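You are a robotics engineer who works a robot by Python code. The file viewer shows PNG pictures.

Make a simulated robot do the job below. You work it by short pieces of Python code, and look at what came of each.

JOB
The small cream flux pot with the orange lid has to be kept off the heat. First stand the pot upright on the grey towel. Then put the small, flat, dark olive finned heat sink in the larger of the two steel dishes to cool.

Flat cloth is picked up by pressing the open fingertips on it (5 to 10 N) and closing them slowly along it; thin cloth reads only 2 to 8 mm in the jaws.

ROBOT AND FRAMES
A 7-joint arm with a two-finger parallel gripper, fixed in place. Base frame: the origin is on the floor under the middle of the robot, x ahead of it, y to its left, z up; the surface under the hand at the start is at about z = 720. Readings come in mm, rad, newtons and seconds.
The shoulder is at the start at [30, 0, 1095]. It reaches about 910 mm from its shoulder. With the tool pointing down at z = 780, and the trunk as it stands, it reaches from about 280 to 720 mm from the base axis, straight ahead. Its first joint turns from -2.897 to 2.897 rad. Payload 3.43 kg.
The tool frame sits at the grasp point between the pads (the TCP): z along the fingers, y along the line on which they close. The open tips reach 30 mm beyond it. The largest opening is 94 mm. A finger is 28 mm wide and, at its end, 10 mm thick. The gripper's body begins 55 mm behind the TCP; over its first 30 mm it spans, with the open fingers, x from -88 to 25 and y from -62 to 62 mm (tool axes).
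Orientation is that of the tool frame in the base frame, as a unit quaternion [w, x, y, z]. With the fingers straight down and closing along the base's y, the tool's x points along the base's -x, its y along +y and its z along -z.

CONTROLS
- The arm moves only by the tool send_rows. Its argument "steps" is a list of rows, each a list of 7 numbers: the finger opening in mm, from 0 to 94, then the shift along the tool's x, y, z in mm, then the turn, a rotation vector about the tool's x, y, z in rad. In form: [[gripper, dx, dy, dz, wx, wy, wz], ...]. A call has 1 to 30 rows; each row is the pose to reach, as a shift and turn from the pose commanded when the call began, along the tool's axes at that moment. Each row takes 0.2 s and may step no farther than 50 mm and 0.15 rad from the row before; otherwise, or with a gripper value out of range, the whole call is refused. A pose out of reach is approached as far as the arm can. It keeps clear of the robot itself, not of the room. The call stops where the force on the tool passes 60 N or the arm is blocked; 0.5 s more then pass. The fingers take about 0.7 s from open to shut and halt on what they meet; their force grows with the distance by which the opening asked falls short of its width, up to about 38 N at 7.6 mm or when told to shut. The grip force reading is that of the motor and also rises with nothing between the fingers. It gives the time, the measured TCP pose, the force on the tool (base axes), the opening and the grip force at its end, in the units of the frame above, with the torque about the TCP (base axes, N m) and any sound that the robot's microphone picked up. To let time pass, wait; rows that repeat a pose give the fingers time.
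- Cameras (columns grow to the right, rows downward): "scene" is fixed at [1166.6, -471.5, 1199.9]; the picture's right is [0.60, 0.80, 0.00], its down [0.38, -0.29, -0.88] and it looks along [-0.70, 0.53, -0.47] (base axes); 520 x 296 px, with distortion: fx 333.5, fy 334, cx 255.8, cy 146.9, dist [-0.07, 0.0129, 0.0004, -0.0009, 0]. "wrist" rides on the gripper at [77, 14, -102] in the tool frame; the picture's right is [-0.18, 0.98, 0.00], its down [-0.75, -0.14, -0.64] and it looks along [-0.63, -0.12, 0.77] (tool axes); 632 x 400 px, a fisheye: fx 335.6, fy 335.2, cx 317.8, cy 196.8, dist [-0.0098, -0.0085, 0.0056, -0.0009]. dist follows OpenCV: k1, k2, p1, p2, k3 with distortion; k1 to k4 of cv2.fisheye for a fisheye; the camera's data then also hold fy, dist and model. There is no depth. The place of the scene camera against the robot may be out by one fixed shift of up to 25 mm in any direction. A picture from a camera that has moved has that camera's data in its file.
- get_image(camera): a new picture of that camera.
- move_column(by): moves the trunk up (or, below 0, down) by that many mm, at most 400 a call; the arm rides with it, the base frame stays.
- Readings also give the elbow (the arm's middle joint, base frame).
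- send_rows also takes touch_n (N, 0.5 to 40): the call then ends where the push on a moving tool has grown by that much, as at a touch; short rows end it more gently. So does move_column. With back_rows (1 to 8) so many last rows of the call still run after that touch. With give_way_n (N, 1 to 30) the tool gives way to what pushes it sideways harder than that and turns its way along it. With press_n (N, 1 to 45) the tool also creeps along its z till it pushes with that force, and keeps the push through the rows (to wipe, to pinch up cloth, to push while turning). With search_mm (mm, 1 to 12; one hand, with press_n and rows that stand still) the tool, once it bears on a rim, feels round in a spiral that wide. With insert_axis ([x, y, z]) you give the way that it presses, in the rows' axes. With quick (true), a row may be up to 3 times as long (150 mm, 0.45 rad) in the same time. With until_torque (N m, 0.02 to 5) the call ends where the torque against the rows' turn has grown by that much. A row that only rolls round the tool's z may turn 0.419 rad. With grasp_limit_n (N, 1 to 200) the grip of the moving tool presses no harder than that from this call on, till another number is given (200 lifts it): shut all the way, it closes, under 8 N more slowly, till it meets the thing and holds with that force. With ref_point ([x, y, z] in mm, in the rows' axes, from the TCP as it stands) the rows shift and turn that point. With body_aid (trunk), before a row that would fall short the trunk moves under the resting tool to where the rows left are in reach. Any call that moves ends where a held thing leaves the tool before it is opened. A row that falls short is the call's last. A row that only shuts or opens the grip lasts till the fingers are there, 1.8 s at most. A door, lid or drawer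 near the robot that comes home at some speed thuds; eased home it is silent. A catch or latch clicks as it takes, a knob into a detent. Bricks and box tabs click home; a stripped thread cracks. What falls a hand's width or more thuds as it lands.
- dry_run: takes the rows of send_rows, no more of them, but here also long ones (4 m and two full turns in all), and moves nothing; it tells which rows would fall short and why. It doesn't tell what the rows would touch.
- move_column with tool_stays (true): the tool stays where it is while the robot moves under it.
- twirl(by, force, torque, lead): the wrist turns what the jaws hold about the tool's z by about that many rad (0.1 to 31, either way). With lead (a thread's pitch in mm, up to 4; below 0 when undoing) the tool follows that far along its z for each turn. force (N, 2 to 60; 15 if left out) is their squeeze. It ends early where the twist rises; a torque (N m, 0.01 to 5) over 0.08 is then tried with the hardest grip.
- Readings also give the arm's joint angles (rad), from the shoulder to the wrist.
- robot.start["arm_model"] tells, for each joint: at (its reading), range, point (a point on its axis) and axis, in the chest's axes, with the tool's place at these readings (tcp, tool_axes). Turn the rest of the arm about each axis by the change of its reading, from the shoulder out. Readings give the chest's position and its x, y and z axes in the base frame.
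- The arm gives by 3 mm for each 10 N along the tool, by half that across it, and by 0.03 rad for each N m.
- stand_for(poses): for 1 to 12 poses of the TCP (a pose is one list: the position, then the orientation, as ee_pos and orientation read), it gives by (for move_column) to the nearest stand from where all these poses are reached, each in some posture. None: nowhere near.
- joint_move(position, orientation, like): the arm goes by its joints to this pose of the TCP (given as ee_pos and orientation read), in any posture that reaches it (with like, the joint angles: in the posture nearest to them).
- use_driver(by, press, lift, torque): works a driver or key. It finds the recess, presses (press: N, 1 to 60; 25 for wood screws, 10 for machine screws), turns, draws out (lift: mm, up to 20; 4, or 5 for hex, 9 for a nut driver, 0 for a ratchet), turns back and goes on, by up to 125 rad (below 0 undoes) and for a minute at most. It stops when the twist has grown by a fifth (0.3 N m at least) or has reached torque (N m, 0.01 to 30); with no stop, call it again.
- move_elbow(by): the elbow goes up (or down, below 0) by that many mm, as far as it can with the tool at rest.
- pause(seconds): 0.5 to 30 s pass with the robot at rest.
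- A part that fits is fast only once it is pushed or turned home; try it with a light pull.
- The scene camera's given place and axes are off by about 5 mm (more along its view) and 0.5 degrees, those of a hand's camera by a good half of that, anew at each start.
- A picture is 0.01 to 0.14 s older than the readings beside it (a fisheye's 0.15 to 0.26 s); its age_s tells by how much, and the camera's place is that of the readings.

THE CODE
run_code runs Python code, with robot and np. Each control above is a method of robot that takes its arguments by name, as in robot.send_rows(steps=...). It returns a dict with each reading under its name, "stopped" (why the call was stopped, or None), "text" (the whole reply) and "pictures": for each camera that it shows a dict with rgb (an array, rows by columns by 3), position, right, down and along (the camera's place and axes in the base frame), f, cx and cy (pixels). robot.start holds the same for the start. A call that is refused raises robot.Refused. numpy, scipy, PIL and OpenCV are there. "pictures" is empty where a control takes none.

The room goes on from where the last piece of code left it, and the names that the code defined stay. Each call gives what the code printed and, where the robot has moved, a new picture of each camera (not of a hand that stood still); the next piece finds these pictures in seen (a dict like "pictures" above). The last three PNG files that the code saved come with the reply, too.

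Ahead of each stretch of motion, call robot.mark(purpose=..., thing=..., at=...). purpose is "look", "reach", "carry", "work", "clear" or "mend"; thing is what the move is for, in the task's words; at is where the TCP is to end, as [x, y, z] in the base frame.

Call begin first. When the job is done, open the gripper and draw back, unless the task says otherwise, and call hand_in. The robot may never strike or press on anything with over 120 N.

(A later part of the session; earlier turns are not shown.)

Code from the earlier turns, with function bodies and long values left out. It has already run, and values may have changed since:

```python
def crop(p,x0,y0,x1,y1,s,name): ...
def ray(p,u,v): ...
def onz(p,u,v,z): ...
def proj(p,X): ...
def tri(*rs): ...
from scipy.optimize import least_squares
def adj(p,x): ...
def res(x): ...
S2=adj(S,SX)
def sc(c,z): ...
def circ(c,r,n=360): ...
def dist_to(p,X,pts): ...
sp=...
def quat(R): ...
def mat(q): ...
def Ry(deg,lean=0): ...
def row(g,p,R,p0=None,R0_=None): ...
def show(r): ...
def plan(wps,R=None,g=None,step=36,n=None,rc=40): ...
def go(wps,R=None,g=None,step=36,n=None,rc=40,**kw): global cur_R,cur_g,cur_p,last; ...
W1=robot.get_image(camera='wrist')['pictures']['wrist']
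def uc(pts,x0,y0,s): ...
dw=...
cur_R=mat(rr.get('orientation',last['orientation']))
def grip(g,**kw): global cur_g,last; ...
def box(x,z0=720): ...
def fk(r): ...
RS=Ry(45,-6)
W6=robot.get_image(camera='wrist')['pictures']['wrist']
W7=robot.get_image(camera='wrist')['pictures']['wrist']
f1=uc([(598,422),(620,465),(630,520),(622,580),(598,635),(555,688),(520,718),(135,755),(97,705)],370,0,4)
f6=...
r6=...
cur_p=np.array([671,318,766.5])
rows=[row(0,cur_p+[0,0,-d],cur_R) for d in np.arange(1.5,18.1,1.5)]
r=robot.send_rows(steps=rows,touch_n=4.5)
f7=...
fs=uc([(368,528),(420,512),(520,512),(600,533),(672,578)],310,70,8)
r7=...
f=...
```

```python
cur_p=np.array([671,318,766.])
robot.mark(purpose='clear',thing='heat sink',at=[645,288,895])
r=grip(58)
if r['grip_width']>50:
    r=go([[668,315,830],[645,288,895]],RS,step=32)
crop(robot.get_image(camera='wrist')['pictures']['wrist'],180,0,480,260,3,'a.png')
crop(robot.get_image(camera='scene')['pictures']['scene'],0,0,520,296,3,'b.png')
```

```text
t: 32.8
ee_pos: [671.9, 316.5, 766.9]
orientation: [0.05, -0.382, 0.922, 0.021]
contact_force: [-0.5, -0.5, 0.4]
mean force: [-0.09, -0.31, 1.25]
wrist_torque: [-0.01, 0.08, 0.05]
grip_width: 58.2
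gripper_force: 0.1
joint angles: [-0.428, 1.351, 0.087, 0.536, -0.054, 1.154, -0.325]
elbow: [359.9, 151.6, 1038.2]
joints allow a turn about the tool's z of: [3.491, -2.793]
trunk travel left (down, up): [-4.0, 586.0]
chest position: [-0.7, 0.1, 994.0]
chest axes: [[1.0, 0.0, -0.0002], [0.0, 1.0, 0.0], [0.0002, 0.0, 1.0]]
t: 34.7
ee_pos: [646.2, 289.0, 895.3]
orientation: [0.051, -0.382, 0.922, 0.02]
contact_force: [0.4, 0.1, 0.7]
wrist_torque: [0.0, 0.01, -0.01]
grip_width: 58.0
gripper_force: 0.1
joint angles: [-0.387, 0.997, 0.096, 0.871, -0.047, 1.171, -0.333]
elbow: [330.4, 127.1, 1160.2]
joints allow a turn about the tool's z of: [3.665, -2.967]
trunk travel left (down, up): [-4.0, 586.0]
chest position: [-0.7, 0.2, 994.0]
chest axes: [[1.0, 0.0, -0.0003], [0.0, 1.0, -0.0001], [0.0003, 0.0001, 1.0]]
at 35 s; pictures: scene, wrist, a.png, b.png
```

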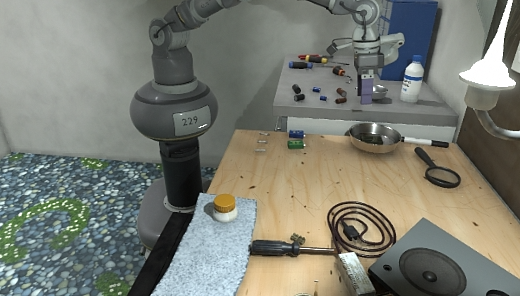

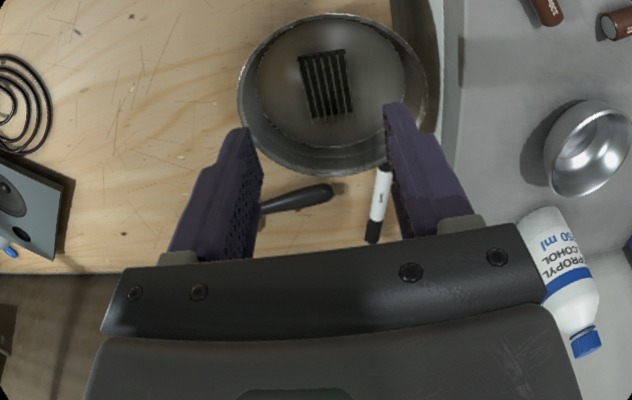

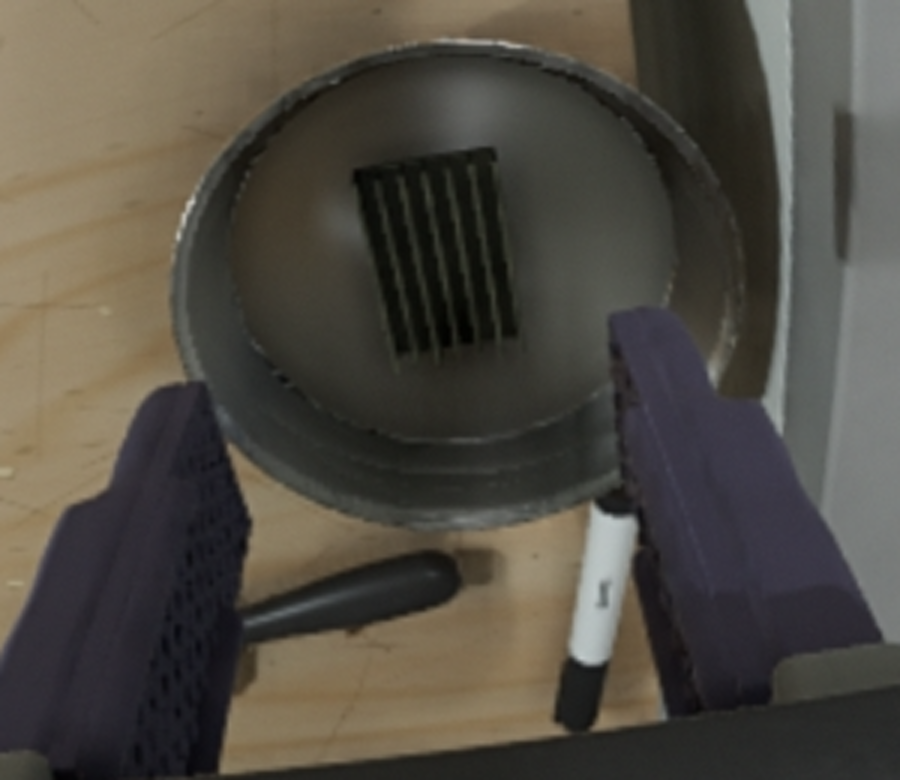

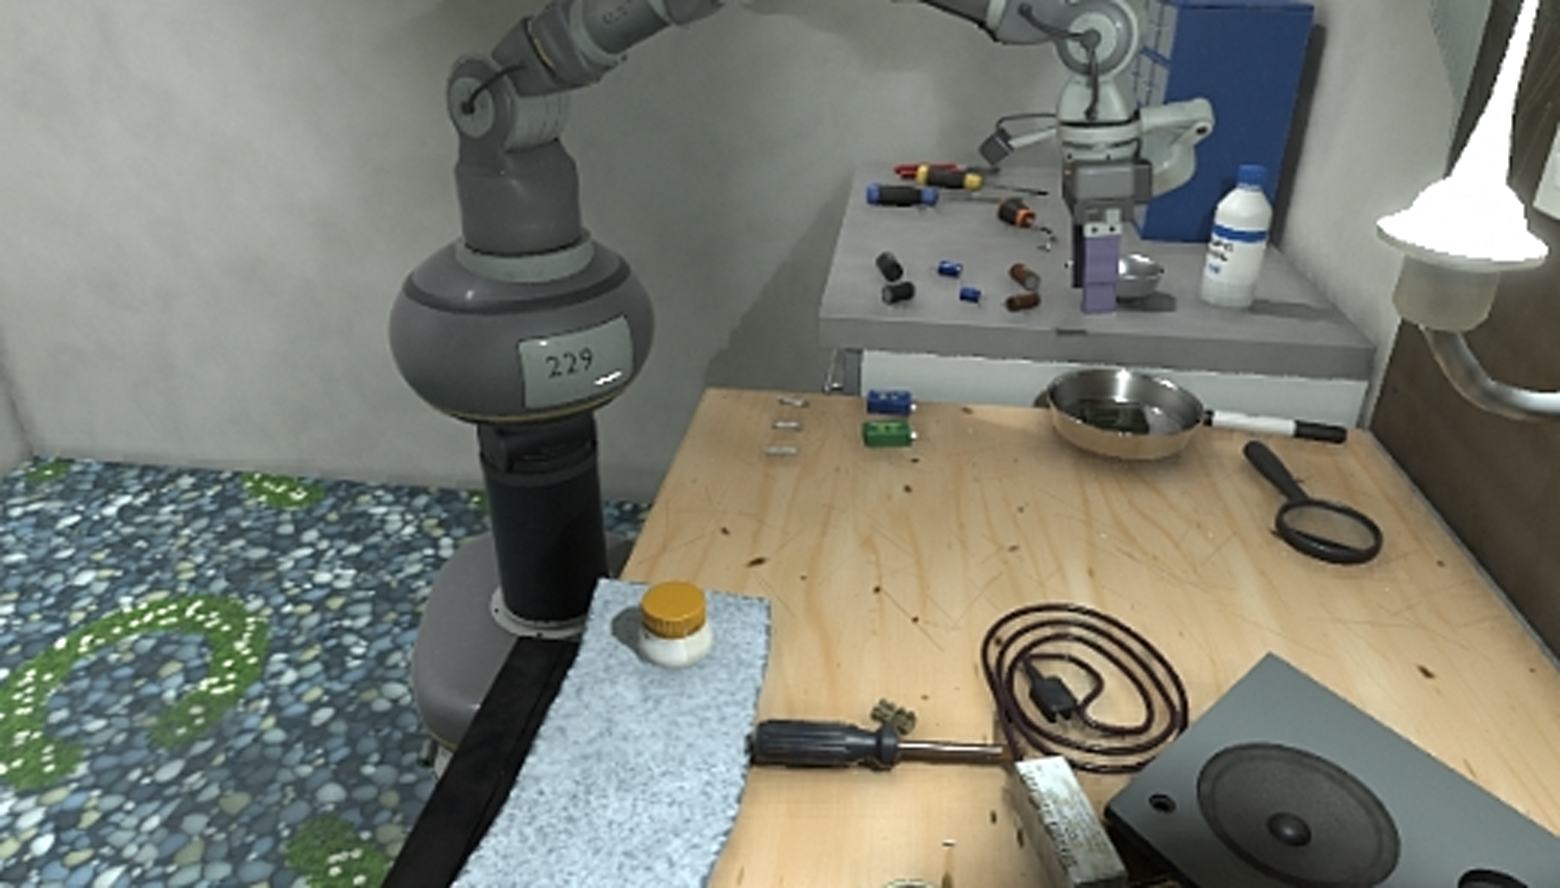

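Request:
hand_in()

```text
Handed in.
```

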